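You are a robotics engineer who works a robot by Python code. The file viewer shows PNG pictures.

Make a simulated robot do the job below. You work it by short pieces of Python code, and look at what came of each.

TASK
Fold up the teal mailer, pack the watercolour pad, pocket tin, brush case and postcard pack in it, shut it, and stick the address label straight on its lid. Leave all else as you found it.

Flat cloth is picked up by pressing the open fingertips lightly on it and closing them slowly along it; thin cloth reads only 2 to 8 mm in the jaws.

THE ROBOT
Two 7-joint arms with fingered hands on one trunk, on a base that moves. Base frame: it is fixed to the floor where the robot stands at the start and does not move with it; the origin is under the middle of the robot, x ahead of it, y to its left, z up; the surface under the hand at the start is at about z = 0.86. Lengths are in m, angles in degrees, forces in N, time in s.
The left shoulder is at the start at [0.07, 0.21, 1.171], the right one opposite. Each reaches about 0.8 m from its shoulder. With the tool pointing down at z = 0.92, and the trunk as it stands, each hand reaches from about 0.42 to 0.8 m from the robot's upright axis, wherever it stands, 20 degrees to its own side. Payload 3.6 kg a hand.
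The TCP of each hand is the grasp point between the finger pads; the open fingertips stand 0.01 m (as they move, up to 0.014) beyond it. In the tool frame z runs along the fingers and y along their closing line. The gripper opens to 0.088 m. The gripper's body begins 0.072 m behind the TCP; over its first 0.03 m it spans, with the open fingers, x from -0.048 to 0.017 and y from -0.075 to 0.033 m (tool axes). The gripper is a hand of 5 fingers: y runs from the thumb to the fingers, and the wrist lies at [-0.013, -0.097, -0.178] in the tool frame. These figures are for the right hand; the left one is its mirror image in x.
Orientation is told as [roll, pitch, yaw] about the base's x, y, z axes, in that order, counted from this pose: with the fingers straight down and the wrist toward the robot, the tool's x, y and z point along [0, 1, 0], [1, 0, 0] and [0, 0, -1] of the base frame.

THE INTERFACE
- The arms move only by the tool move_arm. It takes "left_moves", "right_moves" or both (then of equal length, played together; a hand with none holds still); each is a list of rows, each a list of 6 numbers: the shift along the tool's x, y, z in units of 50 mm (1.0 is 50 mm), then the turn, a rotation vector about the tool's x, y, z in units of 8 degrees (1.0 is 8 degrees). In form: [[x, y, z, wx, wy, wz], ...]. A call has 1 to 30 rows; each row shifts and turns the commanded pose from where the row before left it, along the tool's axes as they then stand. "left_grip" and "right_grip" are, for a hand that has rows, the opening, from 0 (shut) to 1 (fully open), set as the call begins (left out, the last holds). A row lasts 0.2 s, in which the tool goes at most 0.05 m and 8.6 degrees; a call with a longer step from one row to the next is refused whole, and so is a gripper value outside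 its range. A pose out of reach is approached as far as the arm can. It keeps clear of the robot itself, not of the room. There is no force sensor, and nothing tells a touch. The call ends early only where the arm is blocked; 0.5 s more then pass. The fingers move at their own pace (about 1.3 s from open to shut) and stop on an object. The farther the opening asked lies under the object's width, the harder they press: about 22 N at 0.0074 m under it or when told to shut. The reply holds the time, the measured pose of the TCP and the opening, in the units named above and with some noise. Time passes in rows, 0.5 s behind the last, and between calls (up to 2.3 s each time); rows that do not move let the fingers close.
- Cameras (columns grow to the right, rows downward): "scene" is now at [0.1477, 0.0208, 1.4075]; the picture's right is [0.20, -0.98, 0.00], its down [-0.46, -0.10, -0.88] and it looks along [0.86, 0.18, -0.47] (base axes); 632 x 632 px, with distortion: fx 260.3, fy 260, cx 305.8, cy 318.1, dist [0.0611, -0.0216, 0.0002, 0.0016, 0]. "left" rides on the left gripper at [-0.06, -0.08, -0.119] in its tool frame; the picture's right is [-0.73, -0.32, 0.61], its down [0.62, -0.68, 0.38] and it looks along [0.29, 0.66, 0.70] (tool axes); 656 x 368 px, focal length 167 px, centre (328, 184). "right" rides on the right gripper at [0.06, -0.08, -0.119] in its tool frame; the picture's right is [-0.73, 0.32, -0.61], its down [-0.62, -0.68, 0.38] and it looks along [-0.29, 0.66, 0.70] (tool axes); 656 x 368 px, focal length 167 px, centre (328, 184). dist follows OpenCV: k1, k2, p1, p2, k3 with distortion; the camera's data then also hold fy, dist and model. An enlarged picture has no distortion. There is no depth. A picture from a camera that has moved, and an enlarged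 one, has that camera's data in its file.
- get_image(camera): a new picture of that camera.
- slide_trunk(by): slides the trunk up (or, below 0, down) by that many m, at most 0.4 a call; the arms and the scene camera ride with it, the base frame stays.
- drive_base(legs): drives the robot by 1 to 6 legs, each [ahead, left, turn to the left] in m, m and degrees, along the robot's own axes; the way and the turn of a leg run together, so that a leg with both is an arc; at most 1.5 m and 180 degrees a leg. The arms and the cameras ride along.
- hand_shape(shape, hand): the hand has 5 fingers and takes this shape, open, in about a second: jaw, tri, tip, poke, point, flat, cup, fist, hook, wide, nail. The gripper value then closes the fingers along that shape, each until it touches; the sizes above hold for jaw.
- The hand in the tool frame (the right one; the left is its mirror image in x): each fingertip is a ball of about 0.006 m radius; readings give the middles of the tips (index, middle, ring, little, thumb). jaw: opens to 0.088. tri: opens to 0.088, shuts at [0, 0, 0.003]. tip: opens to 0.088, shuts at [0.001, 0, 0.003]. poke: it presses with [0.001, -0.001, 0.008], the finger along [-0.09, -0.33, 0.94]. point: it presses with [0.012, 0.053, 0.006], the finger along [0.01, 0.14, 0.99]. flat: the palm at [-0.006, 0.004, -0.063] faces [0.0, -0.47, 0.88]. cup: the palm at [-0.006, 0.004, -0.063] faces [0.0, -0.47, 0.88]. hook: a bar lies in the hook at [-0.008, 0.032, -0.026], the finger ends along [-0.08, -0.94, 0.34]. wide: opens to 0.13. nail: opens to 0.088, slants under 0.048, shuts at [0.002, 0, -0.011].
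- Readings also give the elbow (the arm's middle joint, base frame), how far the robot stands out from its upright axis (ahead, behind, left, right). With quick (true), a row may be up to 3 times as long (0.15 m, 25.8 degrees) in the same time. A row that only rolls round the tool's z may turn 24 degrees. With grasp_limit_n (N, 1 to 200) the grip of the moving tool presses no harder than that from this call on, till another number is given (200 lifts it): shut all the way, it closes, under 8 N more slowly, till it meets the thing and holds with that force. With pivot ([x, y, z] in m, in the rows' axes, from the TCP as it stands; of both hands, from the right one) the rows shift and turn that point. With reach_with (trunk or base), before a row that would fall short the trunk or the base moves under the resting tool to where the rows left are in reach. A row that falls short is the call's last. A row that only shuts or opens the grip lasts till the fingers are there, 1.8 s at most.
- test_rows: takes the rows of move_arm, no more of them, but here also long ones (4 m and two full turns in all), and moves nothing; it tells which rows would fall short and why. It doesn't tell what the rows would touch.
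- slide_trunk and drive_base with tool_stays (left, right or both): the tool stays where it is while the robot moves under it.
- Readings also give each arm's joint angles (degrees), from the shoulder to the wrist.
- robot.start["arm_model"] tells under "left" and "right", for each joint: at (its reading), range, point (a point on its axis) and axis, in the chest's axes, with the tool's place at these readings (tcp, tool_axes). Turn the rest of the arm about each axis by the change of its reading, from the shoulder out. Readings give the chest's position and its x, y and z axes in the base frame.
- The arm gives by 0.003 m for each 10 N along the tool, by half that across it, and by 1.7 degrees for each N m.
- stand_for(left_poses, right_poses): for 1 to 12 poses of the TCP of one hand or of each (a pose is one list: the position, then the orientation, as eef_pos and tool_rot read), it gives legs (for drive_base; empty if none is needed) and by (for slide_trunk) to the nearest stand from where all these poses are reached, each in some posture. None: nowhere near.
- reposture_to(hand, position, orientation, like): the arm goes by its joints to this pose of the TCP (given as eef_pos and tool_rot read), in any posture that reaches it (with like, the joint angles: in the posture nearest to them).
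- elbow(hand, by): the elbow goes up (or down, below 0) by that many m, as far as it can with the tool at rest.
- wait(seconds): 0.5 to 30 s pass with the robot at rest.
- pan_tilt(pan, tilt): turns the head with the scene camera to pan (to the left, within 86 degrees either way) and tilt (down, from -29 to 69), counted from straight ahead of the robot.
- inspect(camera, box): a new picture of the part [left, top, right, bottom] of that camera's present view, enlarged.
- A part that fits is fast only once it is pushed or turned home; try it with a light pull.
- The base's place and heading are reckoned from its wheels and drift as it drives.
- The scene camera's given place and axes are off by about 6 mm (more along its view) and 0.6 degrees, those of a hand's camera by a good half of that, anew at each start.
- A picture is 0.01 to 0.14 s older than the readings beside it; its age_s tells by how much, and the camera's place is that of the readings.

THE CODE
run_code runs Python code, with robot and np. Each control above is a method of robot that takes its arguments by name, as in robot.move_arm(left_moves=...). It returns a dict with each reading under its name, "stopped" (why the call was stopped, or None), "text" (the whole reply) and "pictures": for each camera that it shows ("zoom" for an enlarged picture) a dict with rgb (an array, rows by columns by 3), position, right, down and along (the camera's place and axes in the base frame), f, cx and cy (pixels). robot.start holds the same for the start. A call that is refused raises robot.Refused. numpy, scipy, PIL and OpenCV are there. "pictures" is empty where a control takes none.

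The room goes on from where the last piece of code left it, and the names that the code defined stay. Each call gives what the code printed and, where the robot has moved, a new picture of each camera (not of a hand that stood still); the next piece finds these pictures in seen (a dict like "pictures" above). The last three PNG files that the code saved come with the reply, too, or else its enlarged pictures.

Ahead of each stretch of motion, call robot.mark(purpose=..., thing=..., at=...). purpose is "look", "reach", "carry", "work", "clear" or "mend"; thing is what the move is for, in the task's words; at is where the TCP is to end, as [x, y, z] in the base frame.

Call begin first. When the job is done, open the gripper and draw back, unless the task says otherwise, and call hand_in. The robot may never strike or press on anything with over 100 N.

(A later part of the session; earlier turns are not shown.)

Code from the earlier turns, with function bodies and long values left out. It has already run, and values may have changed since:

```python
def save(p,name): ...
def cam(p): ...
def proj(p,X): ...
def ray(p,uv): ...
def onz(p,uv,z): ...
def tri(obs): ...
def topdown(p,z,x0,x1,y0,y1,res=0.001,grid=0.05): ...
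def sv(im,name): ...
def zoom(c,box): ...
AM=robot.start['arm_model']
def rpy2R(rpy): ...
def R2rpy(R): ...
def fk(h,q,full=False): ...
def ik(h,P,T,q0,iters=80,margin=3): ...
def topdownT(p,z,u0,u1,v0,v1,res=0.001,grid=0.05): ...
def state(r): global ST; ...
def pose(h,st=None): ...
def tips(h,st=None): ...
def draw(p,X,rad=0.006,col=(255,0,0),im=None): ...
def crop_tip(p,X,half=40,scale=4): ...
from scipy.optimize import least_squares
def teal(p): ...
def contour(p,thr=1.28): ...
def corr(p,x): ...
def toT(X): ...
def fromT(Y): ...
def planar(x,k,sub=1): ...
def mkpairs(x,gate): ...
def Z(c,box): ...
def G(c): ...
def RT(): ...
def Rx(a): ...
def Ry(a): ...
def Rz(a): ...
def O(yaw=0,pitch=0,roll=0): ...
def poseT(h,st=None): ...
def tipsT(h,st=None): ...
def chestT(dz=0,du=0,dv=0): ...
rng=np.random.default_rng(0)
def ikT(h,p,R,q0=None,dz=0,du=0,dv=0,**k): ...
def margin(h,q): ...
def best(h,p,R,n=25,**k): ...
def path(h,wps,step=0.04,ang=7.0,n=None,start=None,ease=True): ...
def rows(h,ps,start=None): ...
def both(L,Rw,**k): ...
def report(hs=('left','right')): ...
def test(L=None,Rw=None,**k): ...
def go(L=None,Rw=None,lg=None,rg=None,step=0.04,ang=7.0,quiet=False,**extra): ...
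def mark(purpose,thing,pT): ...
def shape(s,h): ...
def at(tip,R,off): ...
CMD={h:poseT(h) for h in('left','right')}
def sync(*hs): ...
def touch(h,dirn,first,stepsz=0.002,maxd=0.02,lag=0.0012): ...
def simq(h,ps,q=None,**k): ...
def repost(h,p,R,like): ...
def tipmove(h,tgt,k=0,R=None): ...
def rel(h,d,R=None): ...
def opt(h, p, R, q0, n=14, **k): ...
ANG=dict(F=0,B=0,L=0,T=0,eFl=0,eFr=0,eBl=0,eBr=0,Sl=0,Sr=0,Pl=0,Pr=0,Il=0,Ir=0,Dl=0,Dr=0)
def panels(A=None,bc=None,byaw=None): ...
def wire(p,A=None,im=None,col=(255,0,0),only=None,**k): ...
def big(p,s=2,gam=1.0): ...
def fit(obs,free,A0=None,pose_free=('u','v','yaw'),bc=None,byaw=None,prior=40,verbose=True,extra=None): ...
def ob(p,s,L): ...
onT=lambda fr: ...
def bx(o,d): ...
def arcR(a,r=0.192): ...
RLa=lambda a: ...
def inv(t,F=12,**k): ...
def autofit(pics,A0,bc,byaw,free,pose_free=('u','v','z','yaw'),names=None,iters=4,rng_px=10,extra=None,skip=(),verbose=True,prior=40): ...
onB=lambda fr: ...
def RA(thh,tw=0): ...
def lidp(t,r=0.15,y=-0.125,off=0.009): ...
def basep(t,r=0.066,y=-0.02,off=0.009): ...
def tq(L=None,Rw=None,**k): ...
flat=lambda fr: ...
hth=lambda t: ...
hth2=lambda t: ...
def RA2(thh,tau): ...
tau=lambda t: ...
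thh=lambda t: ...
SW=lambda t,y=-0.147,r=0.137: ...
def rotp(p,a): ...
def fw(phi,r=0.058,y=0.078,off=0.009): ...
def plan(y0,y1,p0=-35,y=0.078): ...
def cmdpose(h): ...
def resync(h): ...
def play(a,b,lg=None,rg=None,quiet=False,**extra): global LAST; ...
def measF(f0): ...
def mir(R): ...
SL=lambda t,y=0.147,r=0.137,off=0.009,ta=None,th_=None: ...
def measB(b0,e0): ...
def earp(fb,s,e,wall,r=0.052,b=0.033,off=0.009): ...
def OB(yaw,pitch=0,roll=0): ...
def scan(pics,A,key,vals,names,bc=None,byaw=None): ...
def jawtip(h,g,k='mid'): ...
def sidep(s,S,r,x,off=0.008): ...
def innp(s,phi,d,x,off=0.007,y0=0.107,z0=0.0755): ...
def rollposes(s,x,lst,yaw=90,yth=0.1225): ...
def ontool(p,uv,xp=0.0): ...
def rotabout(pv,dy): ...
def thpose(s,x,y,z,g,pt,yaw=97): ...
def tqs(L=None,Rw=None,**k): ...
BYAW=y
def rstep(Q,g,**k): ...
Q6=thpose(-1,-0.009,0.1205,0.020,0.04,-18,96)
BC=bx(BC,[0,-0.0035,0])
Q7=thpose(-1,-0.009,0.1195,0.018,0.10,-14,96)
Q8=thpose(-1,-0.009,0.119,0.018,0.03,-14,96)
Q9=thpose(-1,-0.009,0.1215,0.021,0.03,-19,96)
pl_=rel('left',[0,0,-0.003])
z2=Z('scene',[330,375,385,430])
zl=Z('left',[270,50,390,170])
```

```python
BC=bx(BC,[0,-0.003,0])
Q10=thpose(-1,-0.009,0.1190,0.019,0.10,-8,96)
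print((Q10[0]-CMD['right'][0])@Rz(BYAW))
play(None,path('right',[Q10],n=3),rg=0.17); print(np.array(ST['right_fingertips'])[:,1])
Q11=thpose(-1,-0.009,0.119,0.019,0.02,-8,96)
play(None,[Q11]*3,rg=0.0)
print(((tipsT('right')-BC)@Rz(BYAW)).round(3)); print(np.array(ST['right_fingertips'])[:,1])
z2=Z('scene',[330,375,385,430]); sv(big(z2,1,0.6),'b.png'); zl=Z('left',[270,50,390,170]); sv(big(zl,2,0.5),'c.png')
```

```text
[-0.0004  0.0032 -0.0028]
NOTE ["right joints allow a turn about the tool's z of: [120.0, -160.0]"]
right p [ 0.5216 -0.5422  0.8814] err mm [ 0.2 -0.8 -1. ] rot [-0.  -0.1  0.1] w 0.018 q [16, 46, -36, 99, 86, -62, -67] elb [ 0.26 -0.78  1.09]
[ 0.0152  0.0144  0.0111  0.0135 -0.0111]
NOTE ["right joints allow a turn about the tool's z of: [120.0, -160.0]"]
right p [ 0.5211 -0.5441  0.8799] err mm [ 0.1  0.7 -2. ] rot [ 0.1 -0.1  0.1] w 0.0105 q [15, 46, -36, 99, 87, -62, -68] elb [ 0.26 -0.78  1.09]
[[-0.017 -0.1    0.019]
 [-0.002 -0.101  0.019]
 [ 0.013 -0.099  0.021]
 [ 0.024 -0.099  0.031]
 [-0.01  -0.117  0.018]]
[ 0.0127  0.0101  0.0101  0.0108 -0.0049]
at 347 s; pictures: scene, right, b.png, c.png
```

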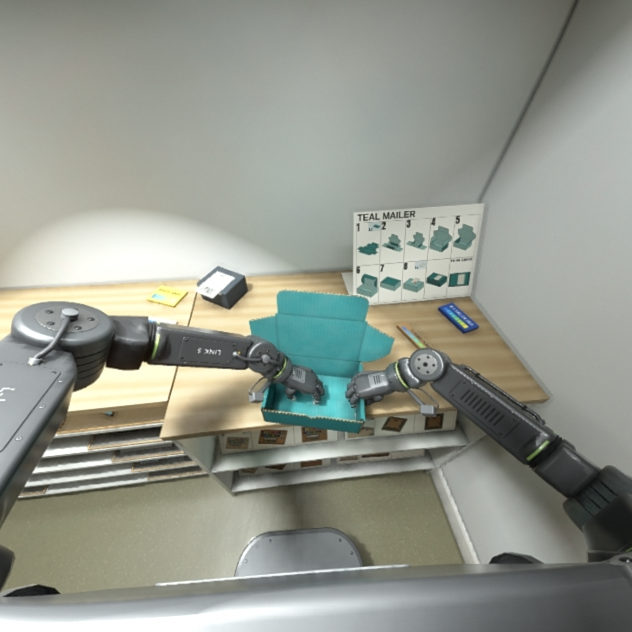

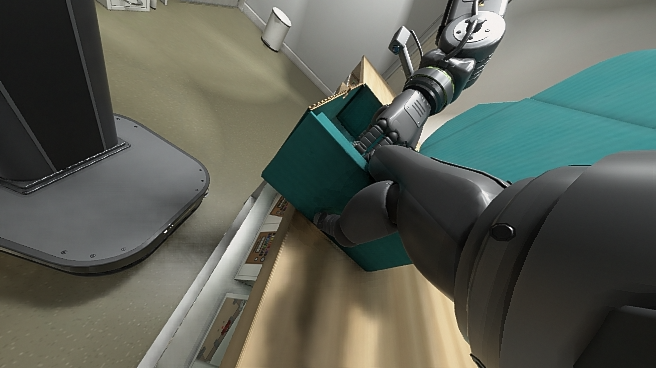

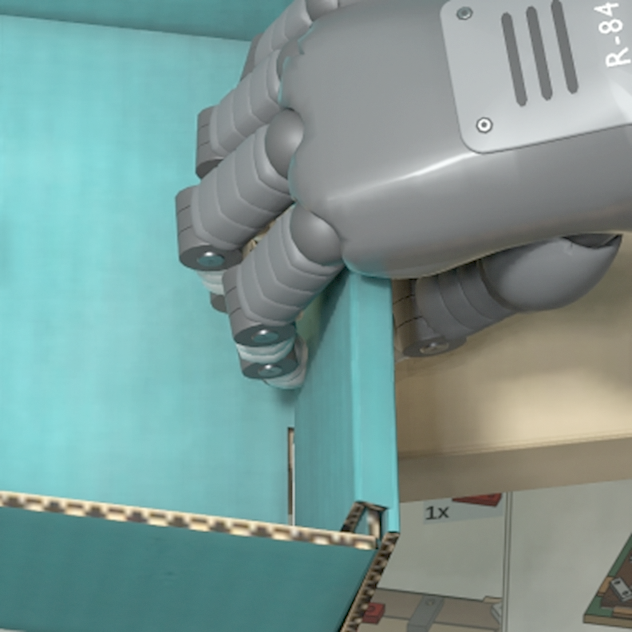

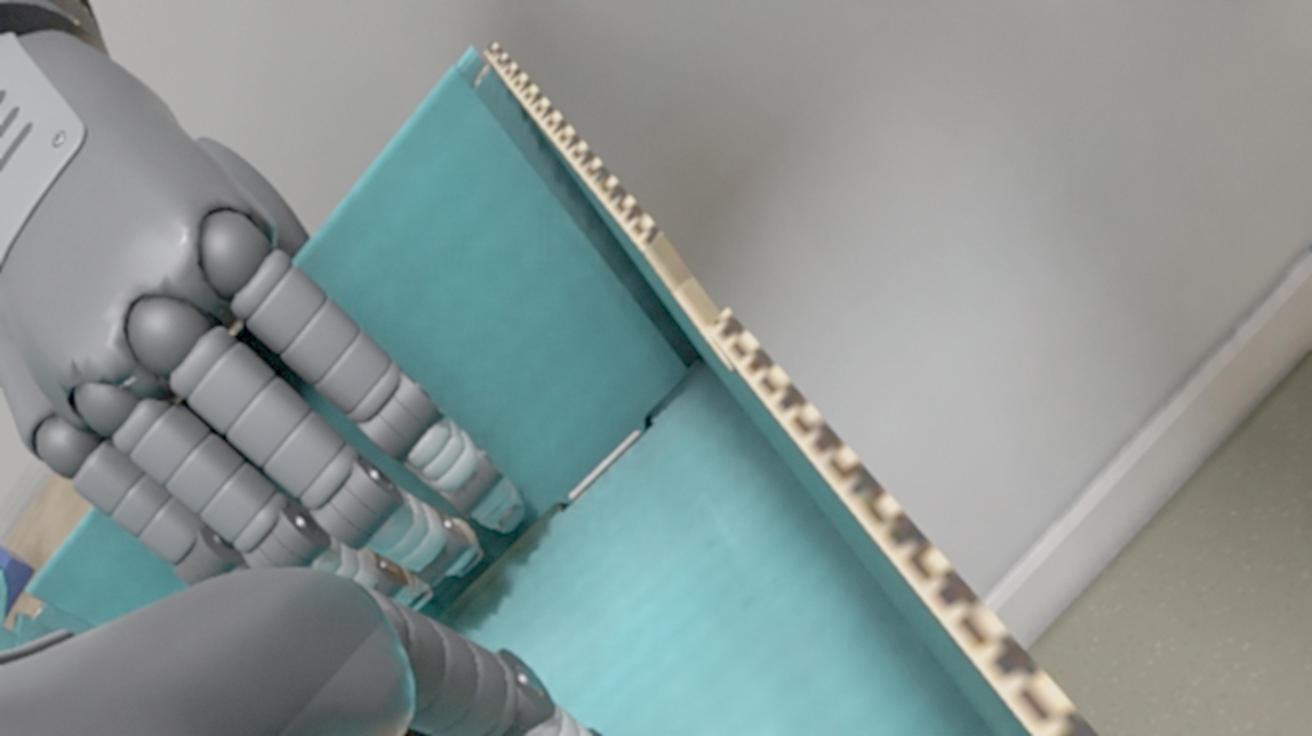

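```python
Q12=thpose(-1,-0.009,0.119,0.014,0.02,-7,96)
play(None,path('right',[Q12],n=2)); print(np.array(ST['right_fingertips'])[:,1])
zl0=Z('left',[300,110,360,150])
Q13=thpose(-1,-0.009,0.119,0.008,0.03,-9,96)
play(None,path('right',[Q13],n=3),rg=0.09)
print(((tipsT('right')-BC)@Rz(BYAW)).round(3)); print(np.array(ST['right_fingertips'])[:,1])
z2=Z('scene',[330,375,385,430]); sv(big(z2,1,0.6),'b.png'); zl=Z('left',[300,110,360,150]); sv(np.vstack([big(zl0,1,0.5),big(zl,1,0.5)]),'c.png')
```

```text
NOTE ["right joints allow a turn about the tool's z of: [120.0, -160.0]"]
right p [ 0.5217 -0.5451  0.8796] err mm [ 0.7 -0.3  2.8] rot [ 0.4 -0.3  0. ] w 0.0105 q [16, 46, -36, 99, 86, -63, -68] elb [ 0.26 -0.78  1.09]
[ 0.0108  0.0097  0.0102  0.0101 -0.0049]
NOTE ["right joints allow a turn about the tool's z of: [120.0, -150.0]"]
right p [ 0.5222 -0.5451  0.876 ] err mm [ 1.2 -0.7  4.9] rot [-0.  -0.3  0.2] w 0.0109 q [15, 45, -36, 97, 88, -62, -70] elb [ 0.26 -0.78  1.09]
[[-0.014 -0.102  0.015]
 [-0.    -0.101  0.015]
 [ 0.013 -0.102  0.017]
 [ 0.026 -0.1    0.028]
 [-0.008 -0.118  0.014]]
[ 0.0108  0.0105  0.0085  0.0101 -0.0058]
at 349 s; pictures: scene, right, b.png, c.png
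```

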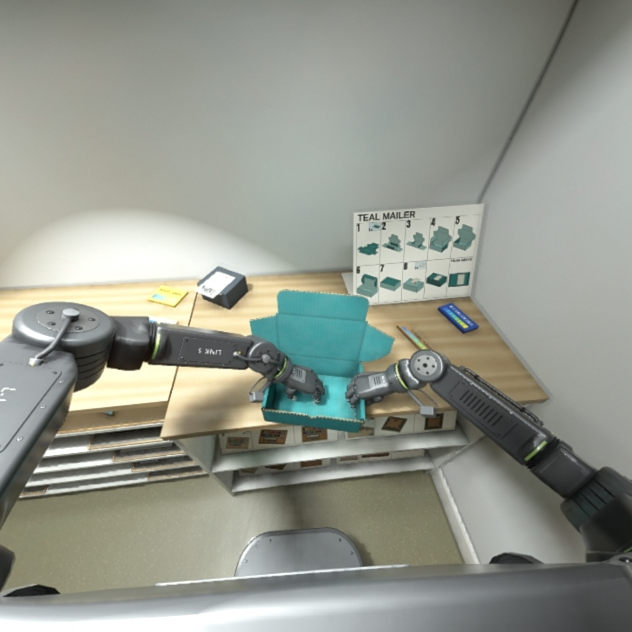

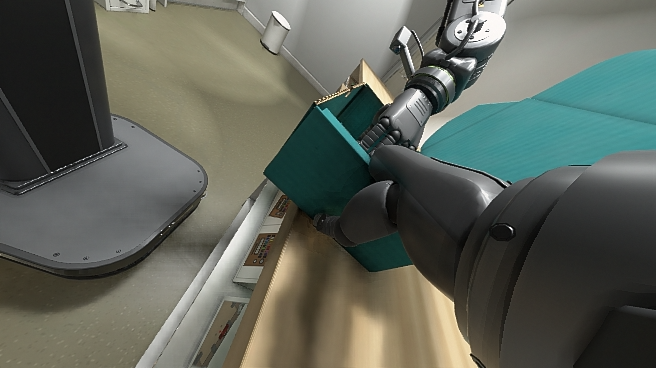

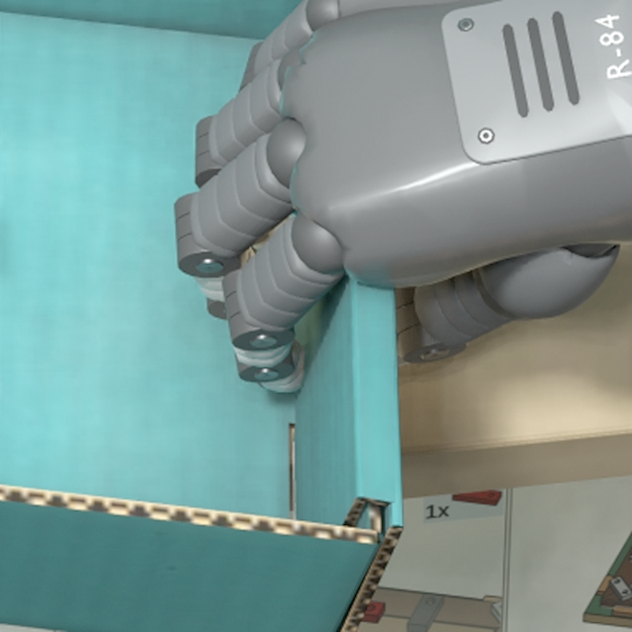

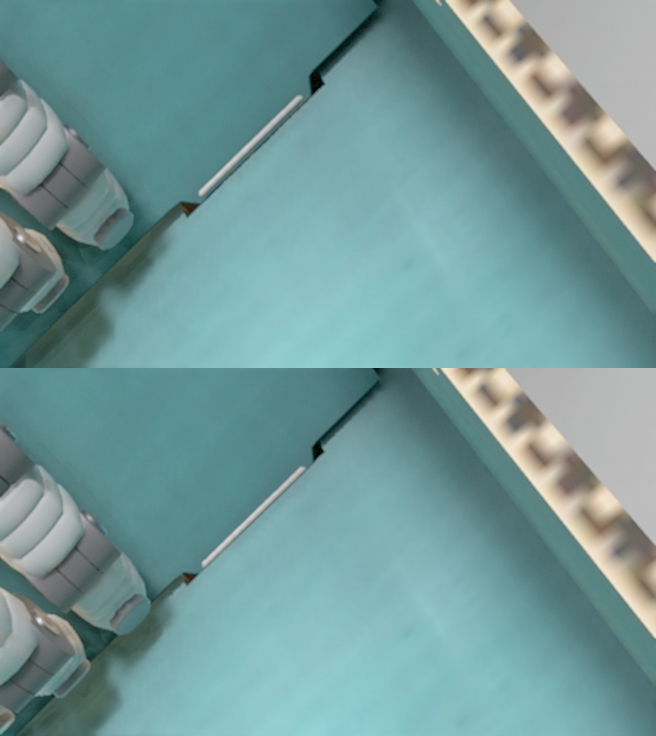

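```python
Q14=rel('right',[0,0,-0.0025])
play(None,[Q14]*4)
zl0=Z('left',[300,110,360,150])
play(None,[Q14]*4,rg=0.35)
print(((tipsT('right')-BC)@Rz(BYAW)).round(3)); print(np.array(ST['right_fingertips'])[:,1])
z2=Z('scene',[330,375,385,430]); sv(big(z2,1,0.6),'b.png'); zl=Z('left',[300,110,360,150]); sv(np.vstack([big(zl0,1,0.5),big(zl,1,0.5)]),'c.png')
z3=Z('scene',[255,365,310,420]); sv(big(z3,1,0.6),'a.png')
```

```text
NOTE ["right joints allow a turn about the tool's z of: [130.0, -150.0]"]
right p [ 0.5223 -0.5453  0.8756] err mm [ 1.3 -0.8  7. ] rot [ 0.  -0.5  0.1] w 0.0119 q [15, 45, -36, 97, 88, -62, -71] elb [ 0.26 -0.78  1.09]
NOTE ["right joints allow a turn about the tool's z of: [130.0, -150.0]"]
right p [ 0.5215 -0.5444  0.872 ] err mm [ 0.5 -0.   3.4] rot [ 0.1 -0.5  0.1] w 0.0317 q [15, 45, -36, 97, 88, -62, -71] elb [ 0.25 -0.78  1.09]
[[-0.017 -0.091  0.012]
 [-0.002 -0.09   0.012]
 [ 0.012 -0.089  0.016]
 [ 0.024 -0.088  0.026]
 [-0.007 -0.134  0.007]]
[ 0.0214  0.0209  0.0206  0.0221 -0.0221]
at 352 s; pictures: scene, right, b.png, c.png, a.png
```

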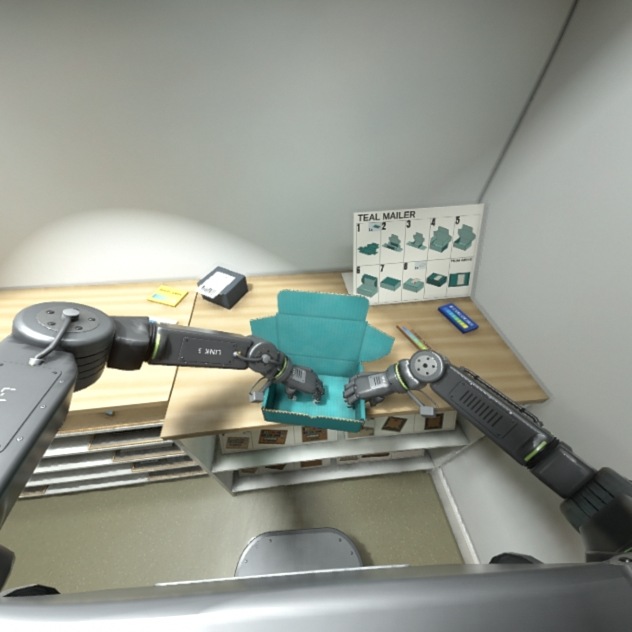

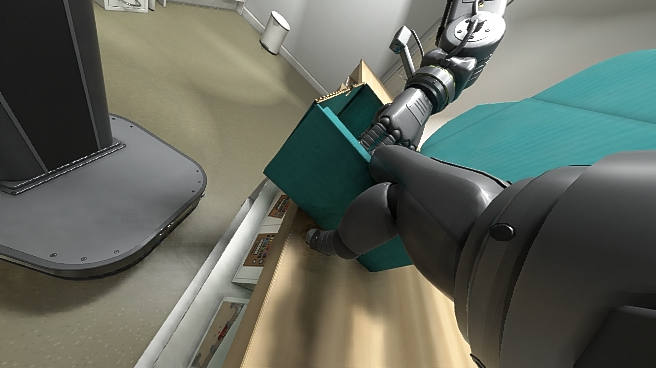

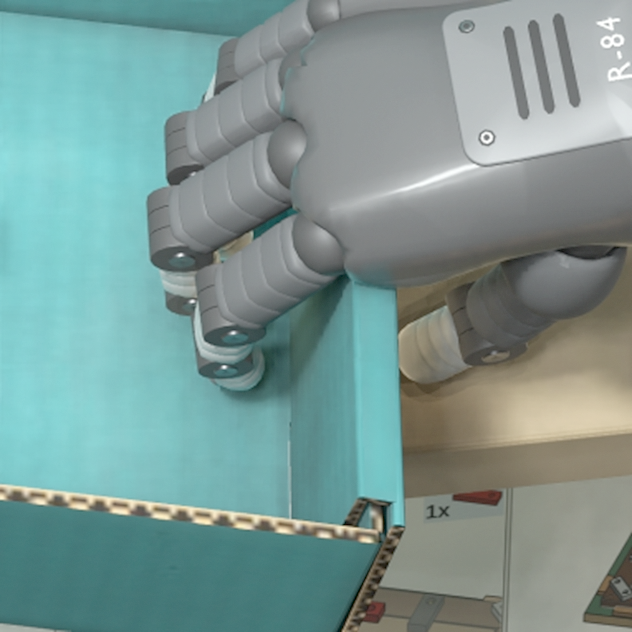

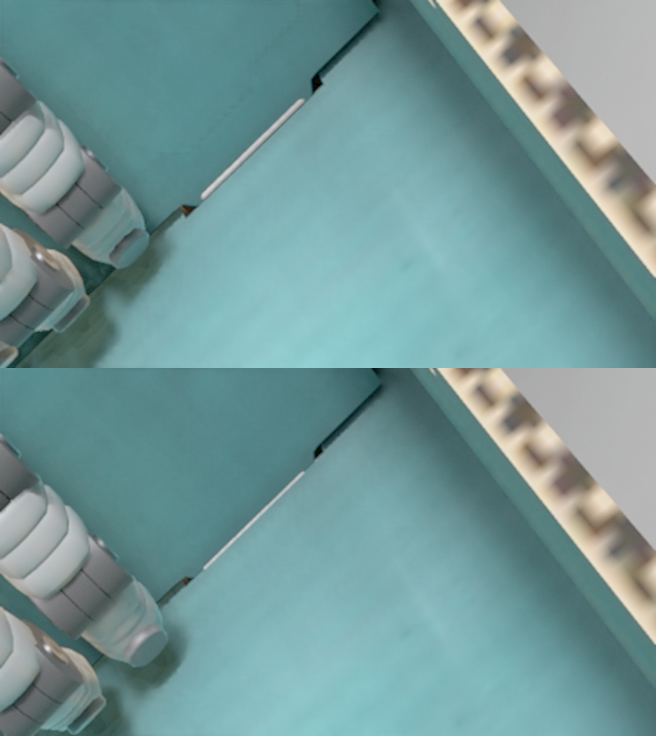

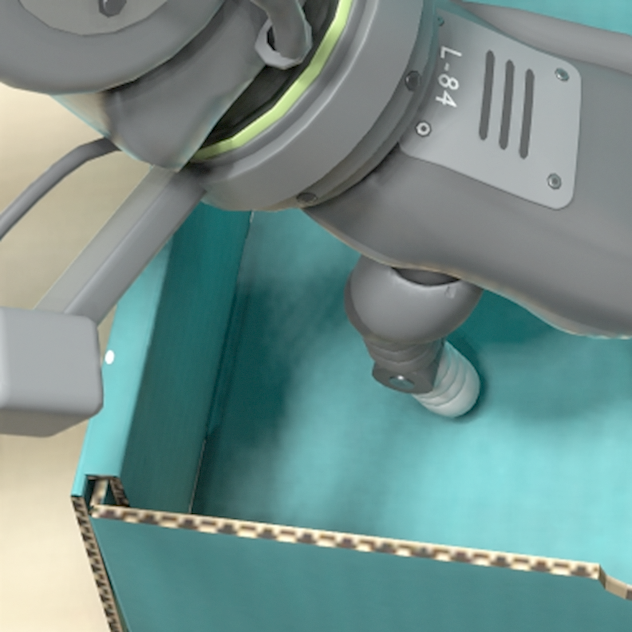

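```python
mark('clear','teal mailer',CMD['right'][0]+[0,0,0.03])
Rq=OB(96,-13); wr=[rel('right',[0,0,0.008])+(0.006,),(bx(BC,[-0.009,-0.110,0.042]),Rq)]
wl=[rel('left',[0,0,0.015])+(0.01,),(bx(BC,[-0.012,0.045,0.105]),OB(-85,-5)),(bx(BC,[-0.03,0.14,0.13]),OB(-70,-15))]
if tq(L=wl,Rw=wr): go(L=wl,Rw=wr)
ANG.update({'Sr':90,'Pr':90,'Ir':90})
zz=Z('scene',[220,270,420,450]); pl=G('left'); pr=G('right')
res=autofit([zz,pl,pr],{**ANG},BC,BYAW,['B','F','L','Dl','Dr','T'],pose_free=('u','v','yaw'),iters=5,rng_px=8)
sv(wire(zz,res[0],bc=res[1],byaw=res[2]),'a.png'); z2=Z('scene',[255,345,380,440]); sv(big(z2,2,0.7),'b.png')
```

```text
T 8 every row is in reach
NOTE ["left joints allow a turn about the tool's z of: [280.0, -10.0]", "right joints allow a turn about the tool's z of: [110.0, -150.0]"]
left p [ 0.5525 -0.2943  0.9902] err mm [-1.5 -0.6  0.2] rot [0.2 0.2 0.2] w 0.0441 q [86, 54, -117, 114, -62, 18, 128] elb [0.41 0.07 1.27]
right p [ 0.5221 -0.5425  0.9003] err mm [-0.1  0.  -1.7] rot [-0.  -0.1  0.1] w 0.0317 q [14, 47, -33, 100, 93, -63, -71] elb [ 0.25 -0.79  1.09]
{'B': 85.8, 'F': 89.1, 'L': -1.2, 'Dl': 4.8, 'Dr': 12.5, 'T': -0.2} [ 0.5557 -0.4363  0.86  ] -13.0 n 554 med 1.21
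at 355 s; pictures: scene, right, left, a.png, b.png
```

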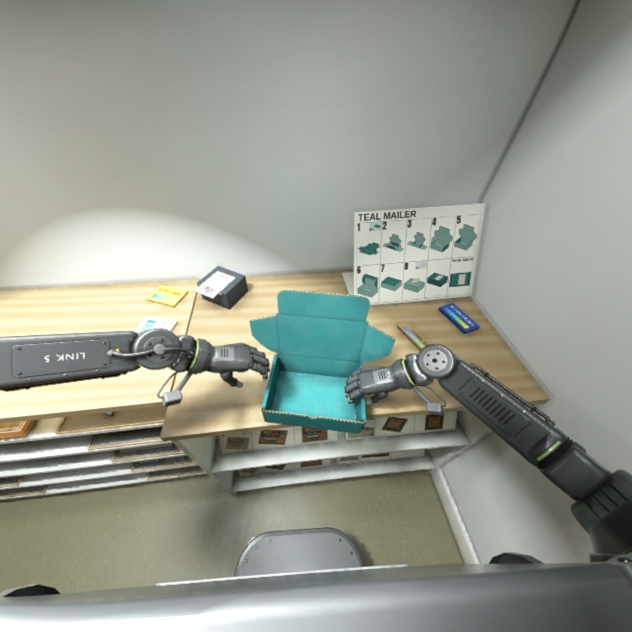

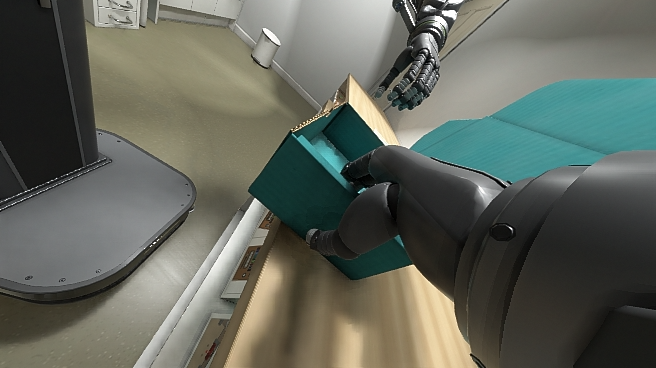

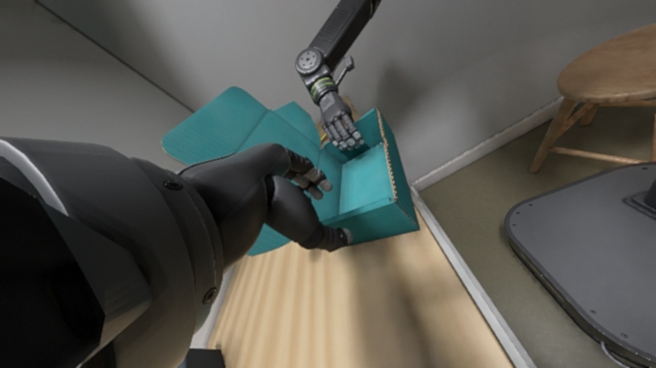

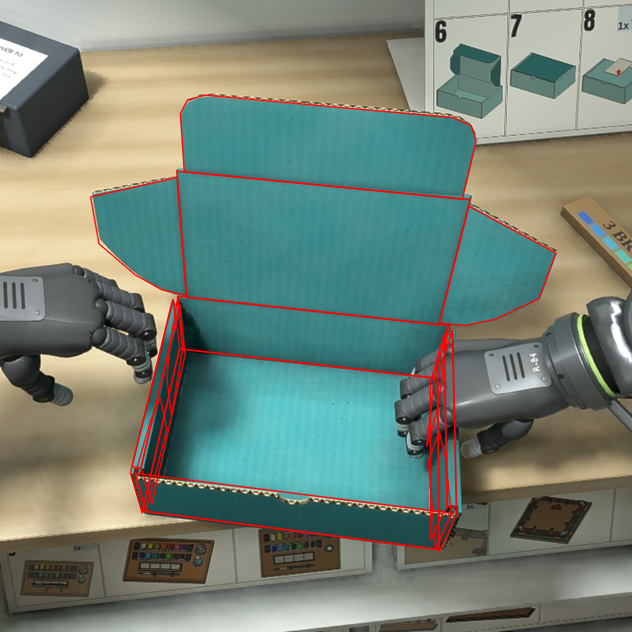

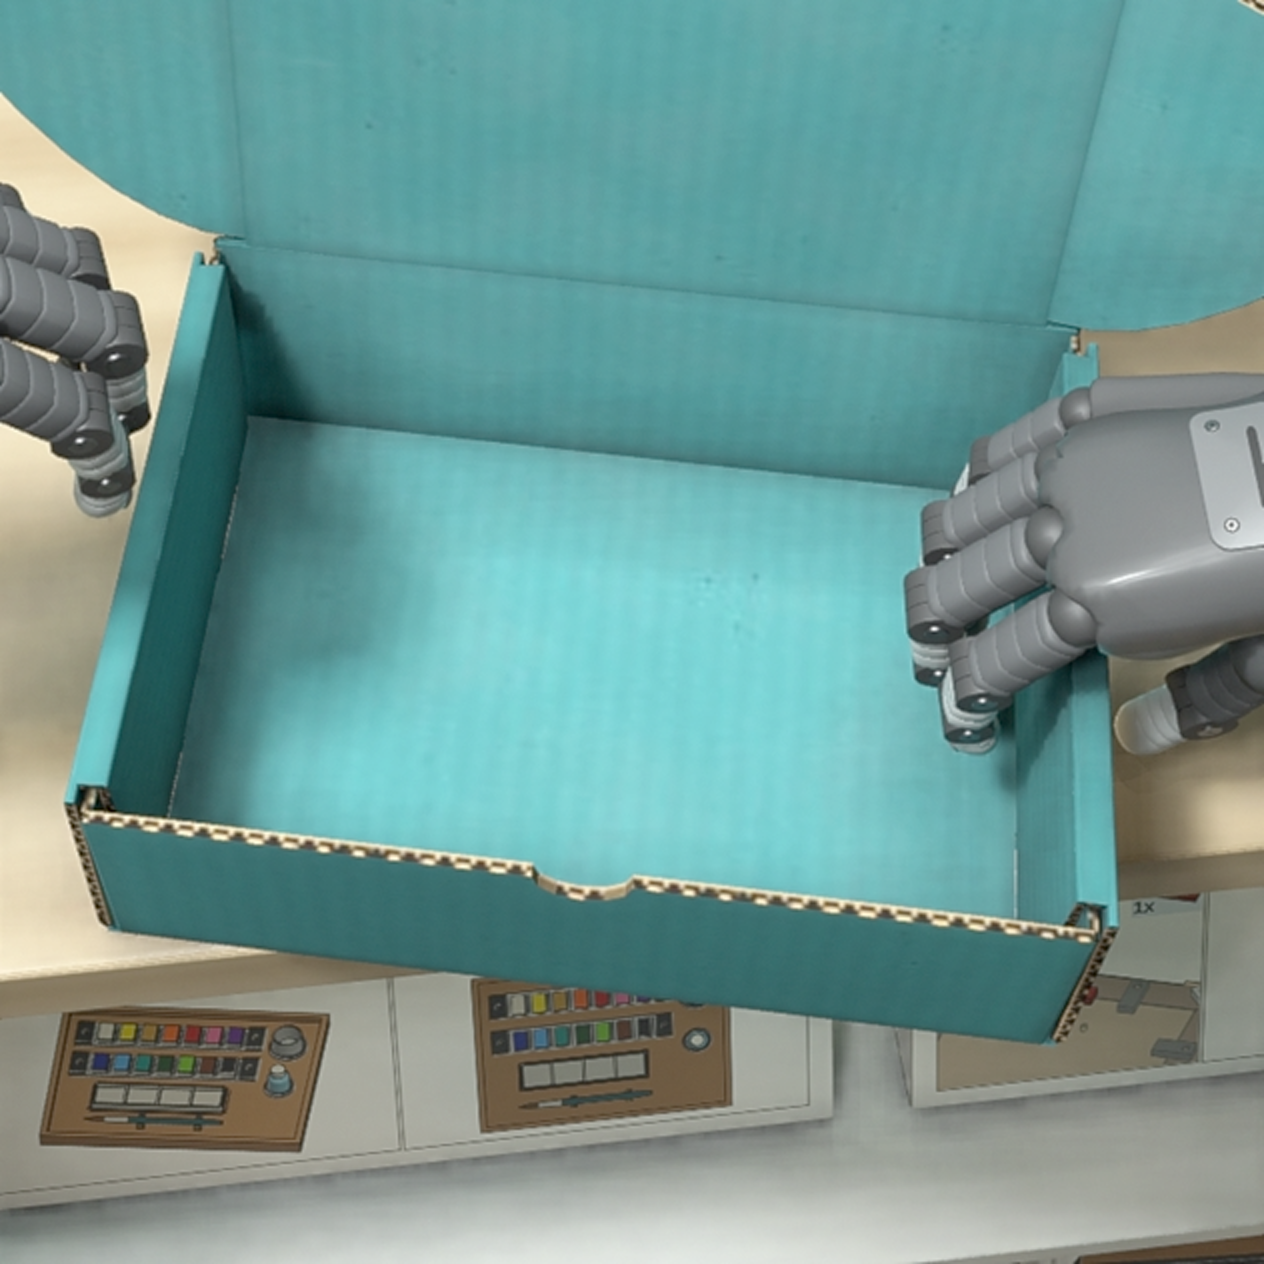

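```python
A,b,y=res; BC=b; BYAW=y; ANG.update(A)
zc=Z('scene',[345,195,495,315]); sv(big(zc,2,0.9),'a.png')
zR=Z('scene',[385,285,485,375]); zL=Z('scene',[115,255,255,365])
sv(np.hstack([topdownT(zR,0.858,0.56,0.98,-1.02,-0.64,res=0.0006)]),'b.png')
sv(np.hstack([big(zL,1),big(zR,1)]),'c.png')
```

```text
at 355 s; pictures: a.png, b.png, c.png
```

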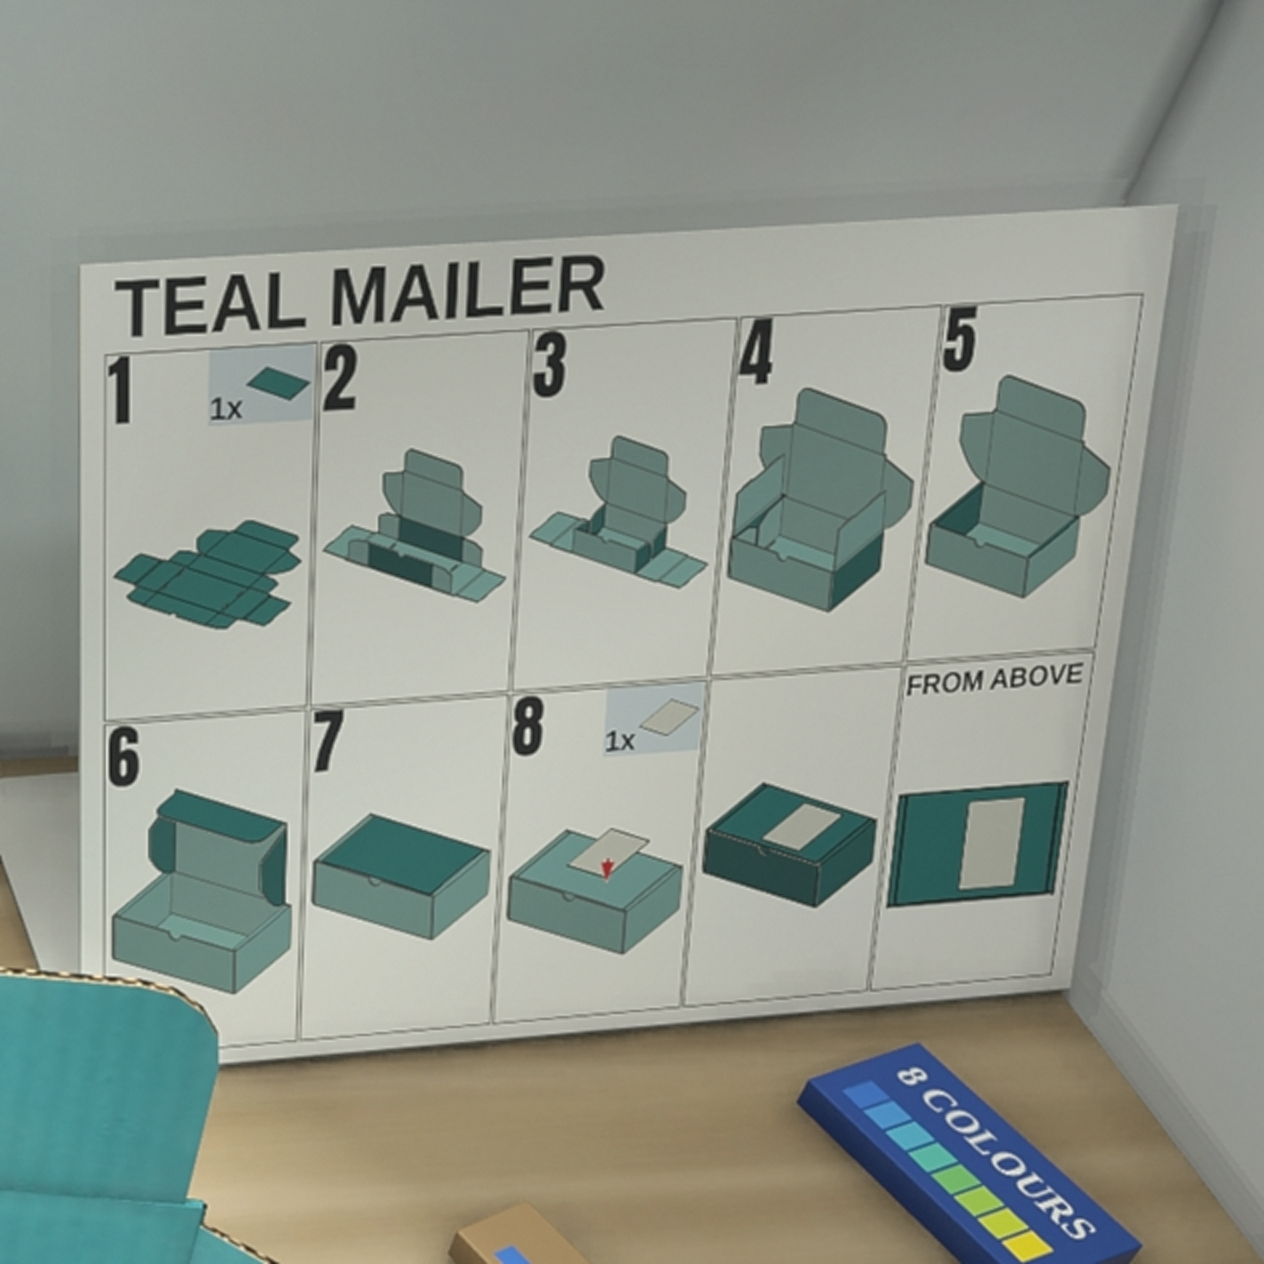

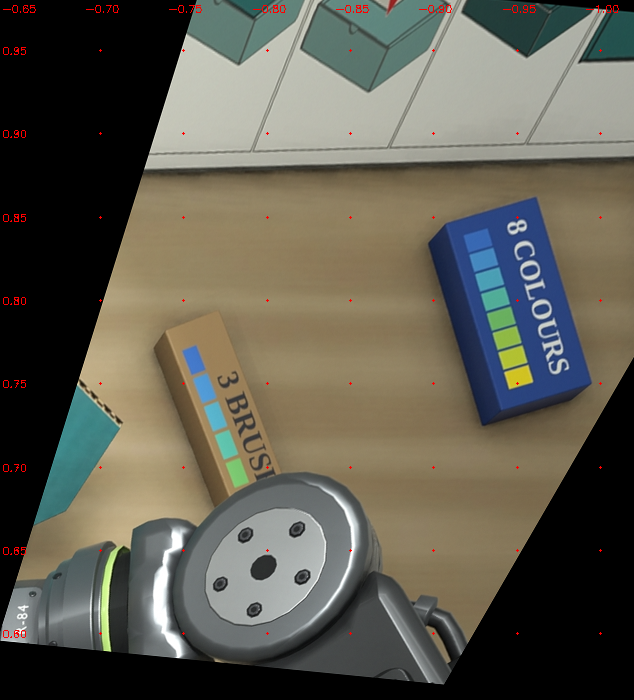

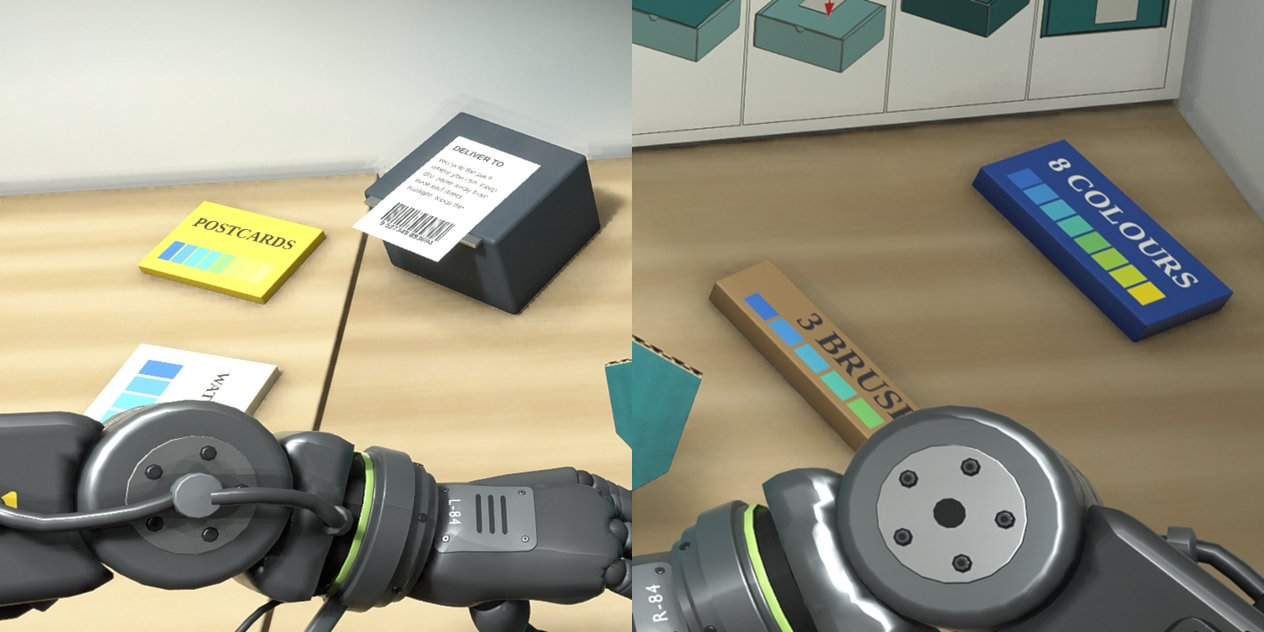

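```python
def cub(x):
    cu,cv,yw,L,W,H=x; P={}
    for nm,(a,b) in zip('ABCD',((1,1),(1,-1),(-1,-1),(-1,1))):
        q=np.array([cu,cv,0.858])+Rz(yw)@[a*L/2,b*W/2,0]; P[nm+'0']=q; P[nm]=q+[0,0,H]
    return P
def fitcub(obs,x0):
    f=lambda x:np.concatenate([(proj(p,(cub(x)[n]@RT().T)[None])[0]-np.array(uv))*np.linalg.norm(cub(x)[n]@RT().T-p['position'])/p['f']*1e3 for p,d in obs for n,uv in d.items()])
    s=least_squares(f,x0,x_scale=[.01,.01,5,.01,.01,.01]); print(s.x.round(4),'rms mm',np.sqrt(np.mean(s.fun**2)).round(2)); return s.x
TIN=fitcub([(zR,{'A':(346,167),'B':(432,139),'C':(600,293),'D':(511,326),'A0':(340,184),'D0':(504,342),'C0':(590,309)})],[0.78,-0.93,17,0.11,0.055,0.015])
PC=fitcub([(zL,{'A':(204,201),'B':(326,229),'C':(264,296),'D':(138,264),'C0':(265,303),'D0':(140,271),'B0':(327,236)})],[0.98,0.04,-25,0.075,0.1,0.008])
print([l for l in LAST.split('\n') if l.startswith(('stands','robot','trunk','chest','head'))])
print(AM['left']['point'],AM['left']['tcp'])
```

```text
[ 0.7881 -0.9402 16.4534  0.1151  0.0563  0.0114] rms mm 0.59
[  0.9895   0.0306 -23.4139   0.0776   0.1114   0.0062] rms mm 0.64
['trunk travel left (down, up): [-0.837, 0.103]', 'robot x, y, heading: [0.2629, -0.272, 22.0]', 'stands out: [0.477, 0.267, 0.516, 0.502]', 'chest position: [0.2642, -0.2726, 1.3013]', 'chest axes: [[0.9273, 0.3742, -0.0024], [-0.3742, 0.9273, 0.0001], [0.0022, 0.0008, 1.0]]', 'head pan, tilt: [-3.0, 48.0]']
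[[0.0672, 0.1411, 0.0005], [0.0672, 0.2091, 0.0005], [0.0638, 0.3009, -0.004], [0.0818, 0.5169, -0.0019], [0.167, 0.494, 0.0399], [0.3188, 0.3923, 0.1164], [0.352, 0.3924, 0.0726]] [0.4163, 0.3799, -0.0611]
at 355 s; pictures: none, as the robot has not moved
```

```python
for uv in [(548,102),(590,165),(630,225)]: print((np.array(onz(zR,uv,0.858)).ravel()@RT()).round(3))
c0,C0=chestT(); print(c0,C0.round(3))
def reach(h,p,R,u,v,hd,z,n=12):
    c=np.array([u,v,z]); C=Rz(hd); rg=np.array(AM[h]['range']); out=[]
    for i in range(n):
        q,e=ik(h,C.T@(np.array(p)-c),C.T@R,rg[:,0]+(0.15+0.7*rng.random(7))*(rg[:,1]-rg[:,0]))
        if e<1e-3: out.append((margin(h,q),q))
    out.sort(key=lambda t:-t[0]); return (round(float(out[0][0]),2),out[0][1].round().astype(int).tolist()) if out else None
for (u,v,hd,z) in [(0.127,-0.357,-2.7,1.17),(0.20,-0.357,-2.7,1.17),(0.20,-0.28,-2.7,1.15),(0.21,-0.20,-2.7,1.15)]:
    print(u,v,hd,z)
    print('  tin',reach('right',[0.788,-0.940,0.868],O(-73.5,0),u,v,hd,z))
    print('  pc ',reach('left',[0.99,0.03,0.866],O(-23,0),u,v,hd,z),reach('left',[0.99,0.03,0.866],O(67,0),u,v,hd,z))
    print('  pad',reach('left',[0.82,0.05,0.866],O(90,0),u,v,hd,z),reach('left',[0.82,0.05,0.866],O(-90,0),u,v,hd,z))
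```

```text
[ 0.884 -1.04   0.858]
[ 0.835 -1.037  0.858]
[ 0.792 -1.034  0.858]
[ 0.1261 -0.3581  1.3013] [[ 0.999  0.048  0.002]
 [-0.048  0.999 -0.   ]
 [-0.002  0.     1.   ]]
0.127 -0.357 -2.7 1.17
  tin None
  pc  None None
  pad None None
0.2 -0.357 -2.7 1.17
  tin (20.02, [63, 10, 56, 42, 116, 61, -147])
  pc  None None
  pad (10.25, [84, -13, 107, 56, -131, -52, 67]) None
0.2 -0.28 -2.7 1.15
  tin None
  pc  None None
  pad (7.18, [101, -15, 140, 62, 7, 47, -89]) None
0.21 -0.2 -2.7 1.15
  tin None
  pc  None None
  pad (3.09, [104, 17, -144, 66, 98, -78, 135]) (11.19, [88, 37, -115, 46, 147, -70, -96])
at 355 s; pictures: none, as the robot has not moved
```

```python
import inspect as _i
p=G('scene'); sv(big(p,2,1.0),'s.png')
```

```text
at 355 s; pictures: s.png
```

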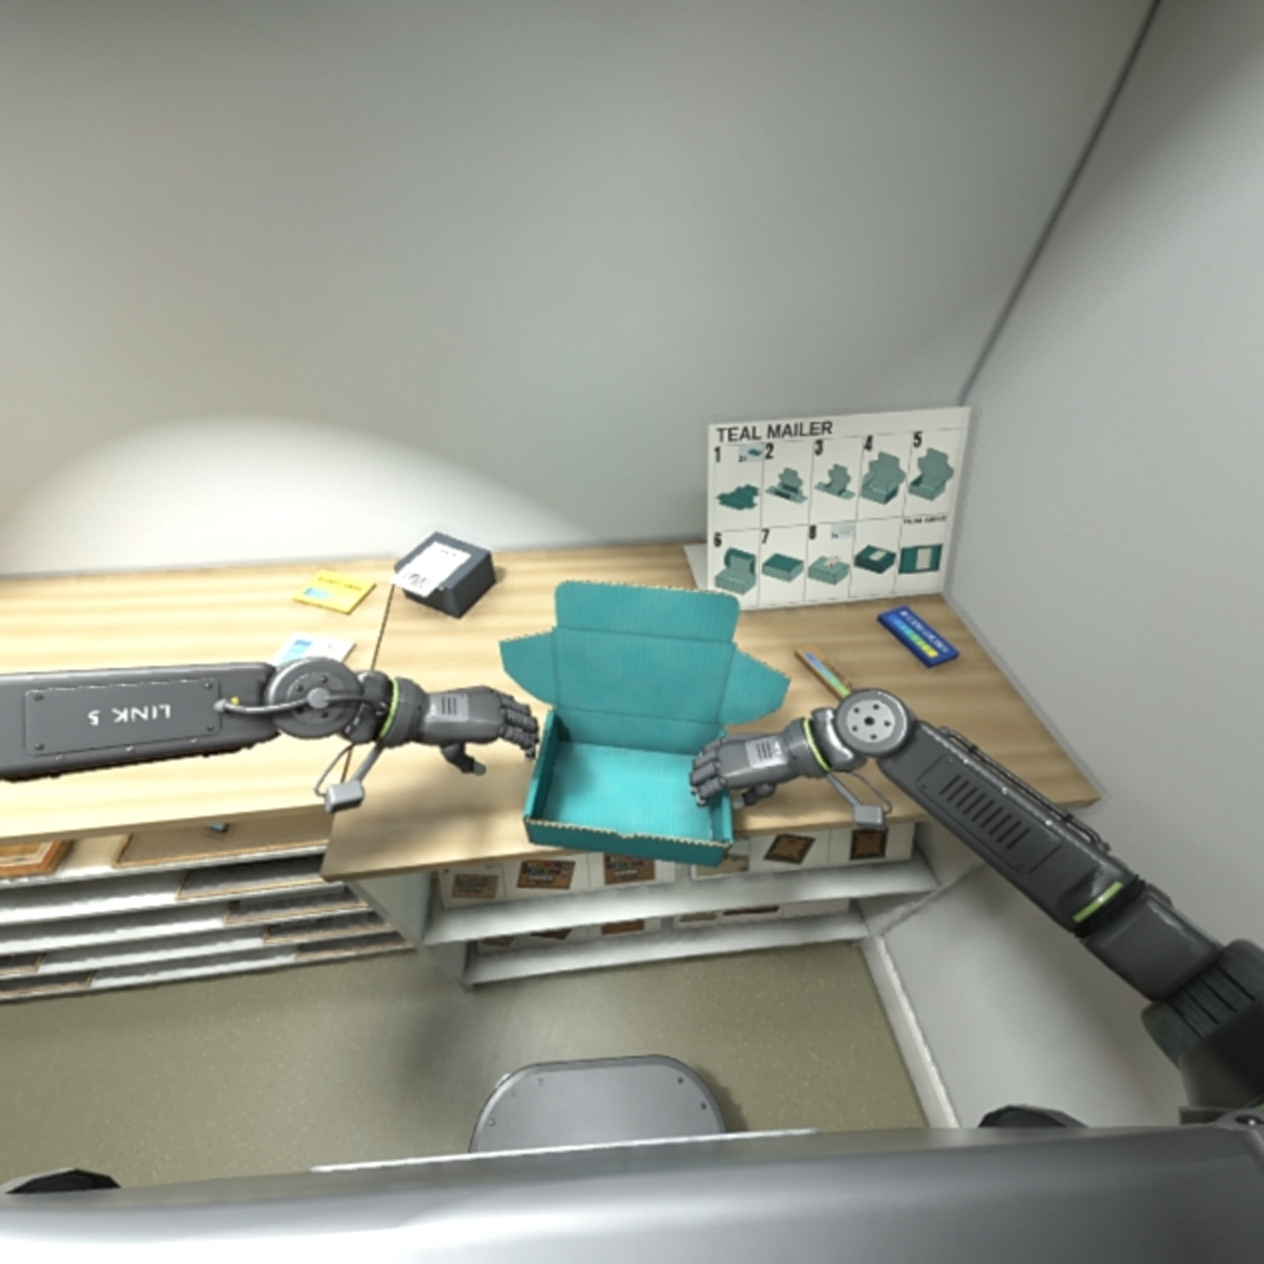

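```python
a=Z('scene',[345,195,495,315]); save(a,'card.png')
b=Z('scene',[135,250,265,345]); save(b,'disp.png')
c=Z('scene',[385,290,500,380]); save(c,'items.png')
print(ST)
```

```text
{'stopped': None, 'time_s': 354.8, 'left_eef_pos': [0.6249, -0.0365, 0.9902], 'left_tool_rot': [-0.2, -14.8, -57.1], 'left_width': 0.0441, 'left_shape': 'jaw', 'left_fingertips': [[-0.0051, 0.0282, 0.0028], [0.0094, 0.0277, 0.0029], [0.0224, 0.0291, 0.0006], [0.036, 0.0303, -0.0096], [0.0008, -0.0285, 0.003]], 'left_joint angles': [86.0, 53.9, -116.8, 113.6, -61.9, 17.6, 128.4], 'left_elbow': [0.3454, 0.2371, 1.2728], 'right_eef_pos': [0.701, -0.2747, 0.9003], 'right_tool_rot': [-0.1, -13.0, 108.7], 'right_width': 0.0317, 'right_shape': 'jaw', 'right_fingertips': [[0.0057, 0.0214, 0.0031], [-0.0092, 0.0209, 0.003], [-0.0234, 0.0206, -0.0002], [-0.036, 0.0221, -0.0105], [0.0002, -0.0221, 0.0015]], 'right_joint angles': [13.8, 46.9, -32.8, 99.9, 93.0, -62.8, -70.8], 'right_elbow': [0.5561, -0.6128, 1.0921], "left joints allow a turn about the tool's z of": [280.0, -10.0], "right joints allow a turn about the tool's z of": [110.0, -150.0], 'trunk travel left (down, up)': [-0.837, 0.103], 'robot x, y, heading': [0.2629, -0.272, 22.0], 'stands out': [0.477, 0.267, 0.516, 0.502], 'chest position': [0.2642, -0.2726, 1.3013], 'chest axes': [[0.9273, 0.3742, -0.0024], [-0.3742, 0.9273, 0.0001], [0.0022, 0.0008, 1.0]], 'head pan, tilt': [-3.0, 48.0]}
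at 355 s; pictures: card.png, disp.png, items.png
```

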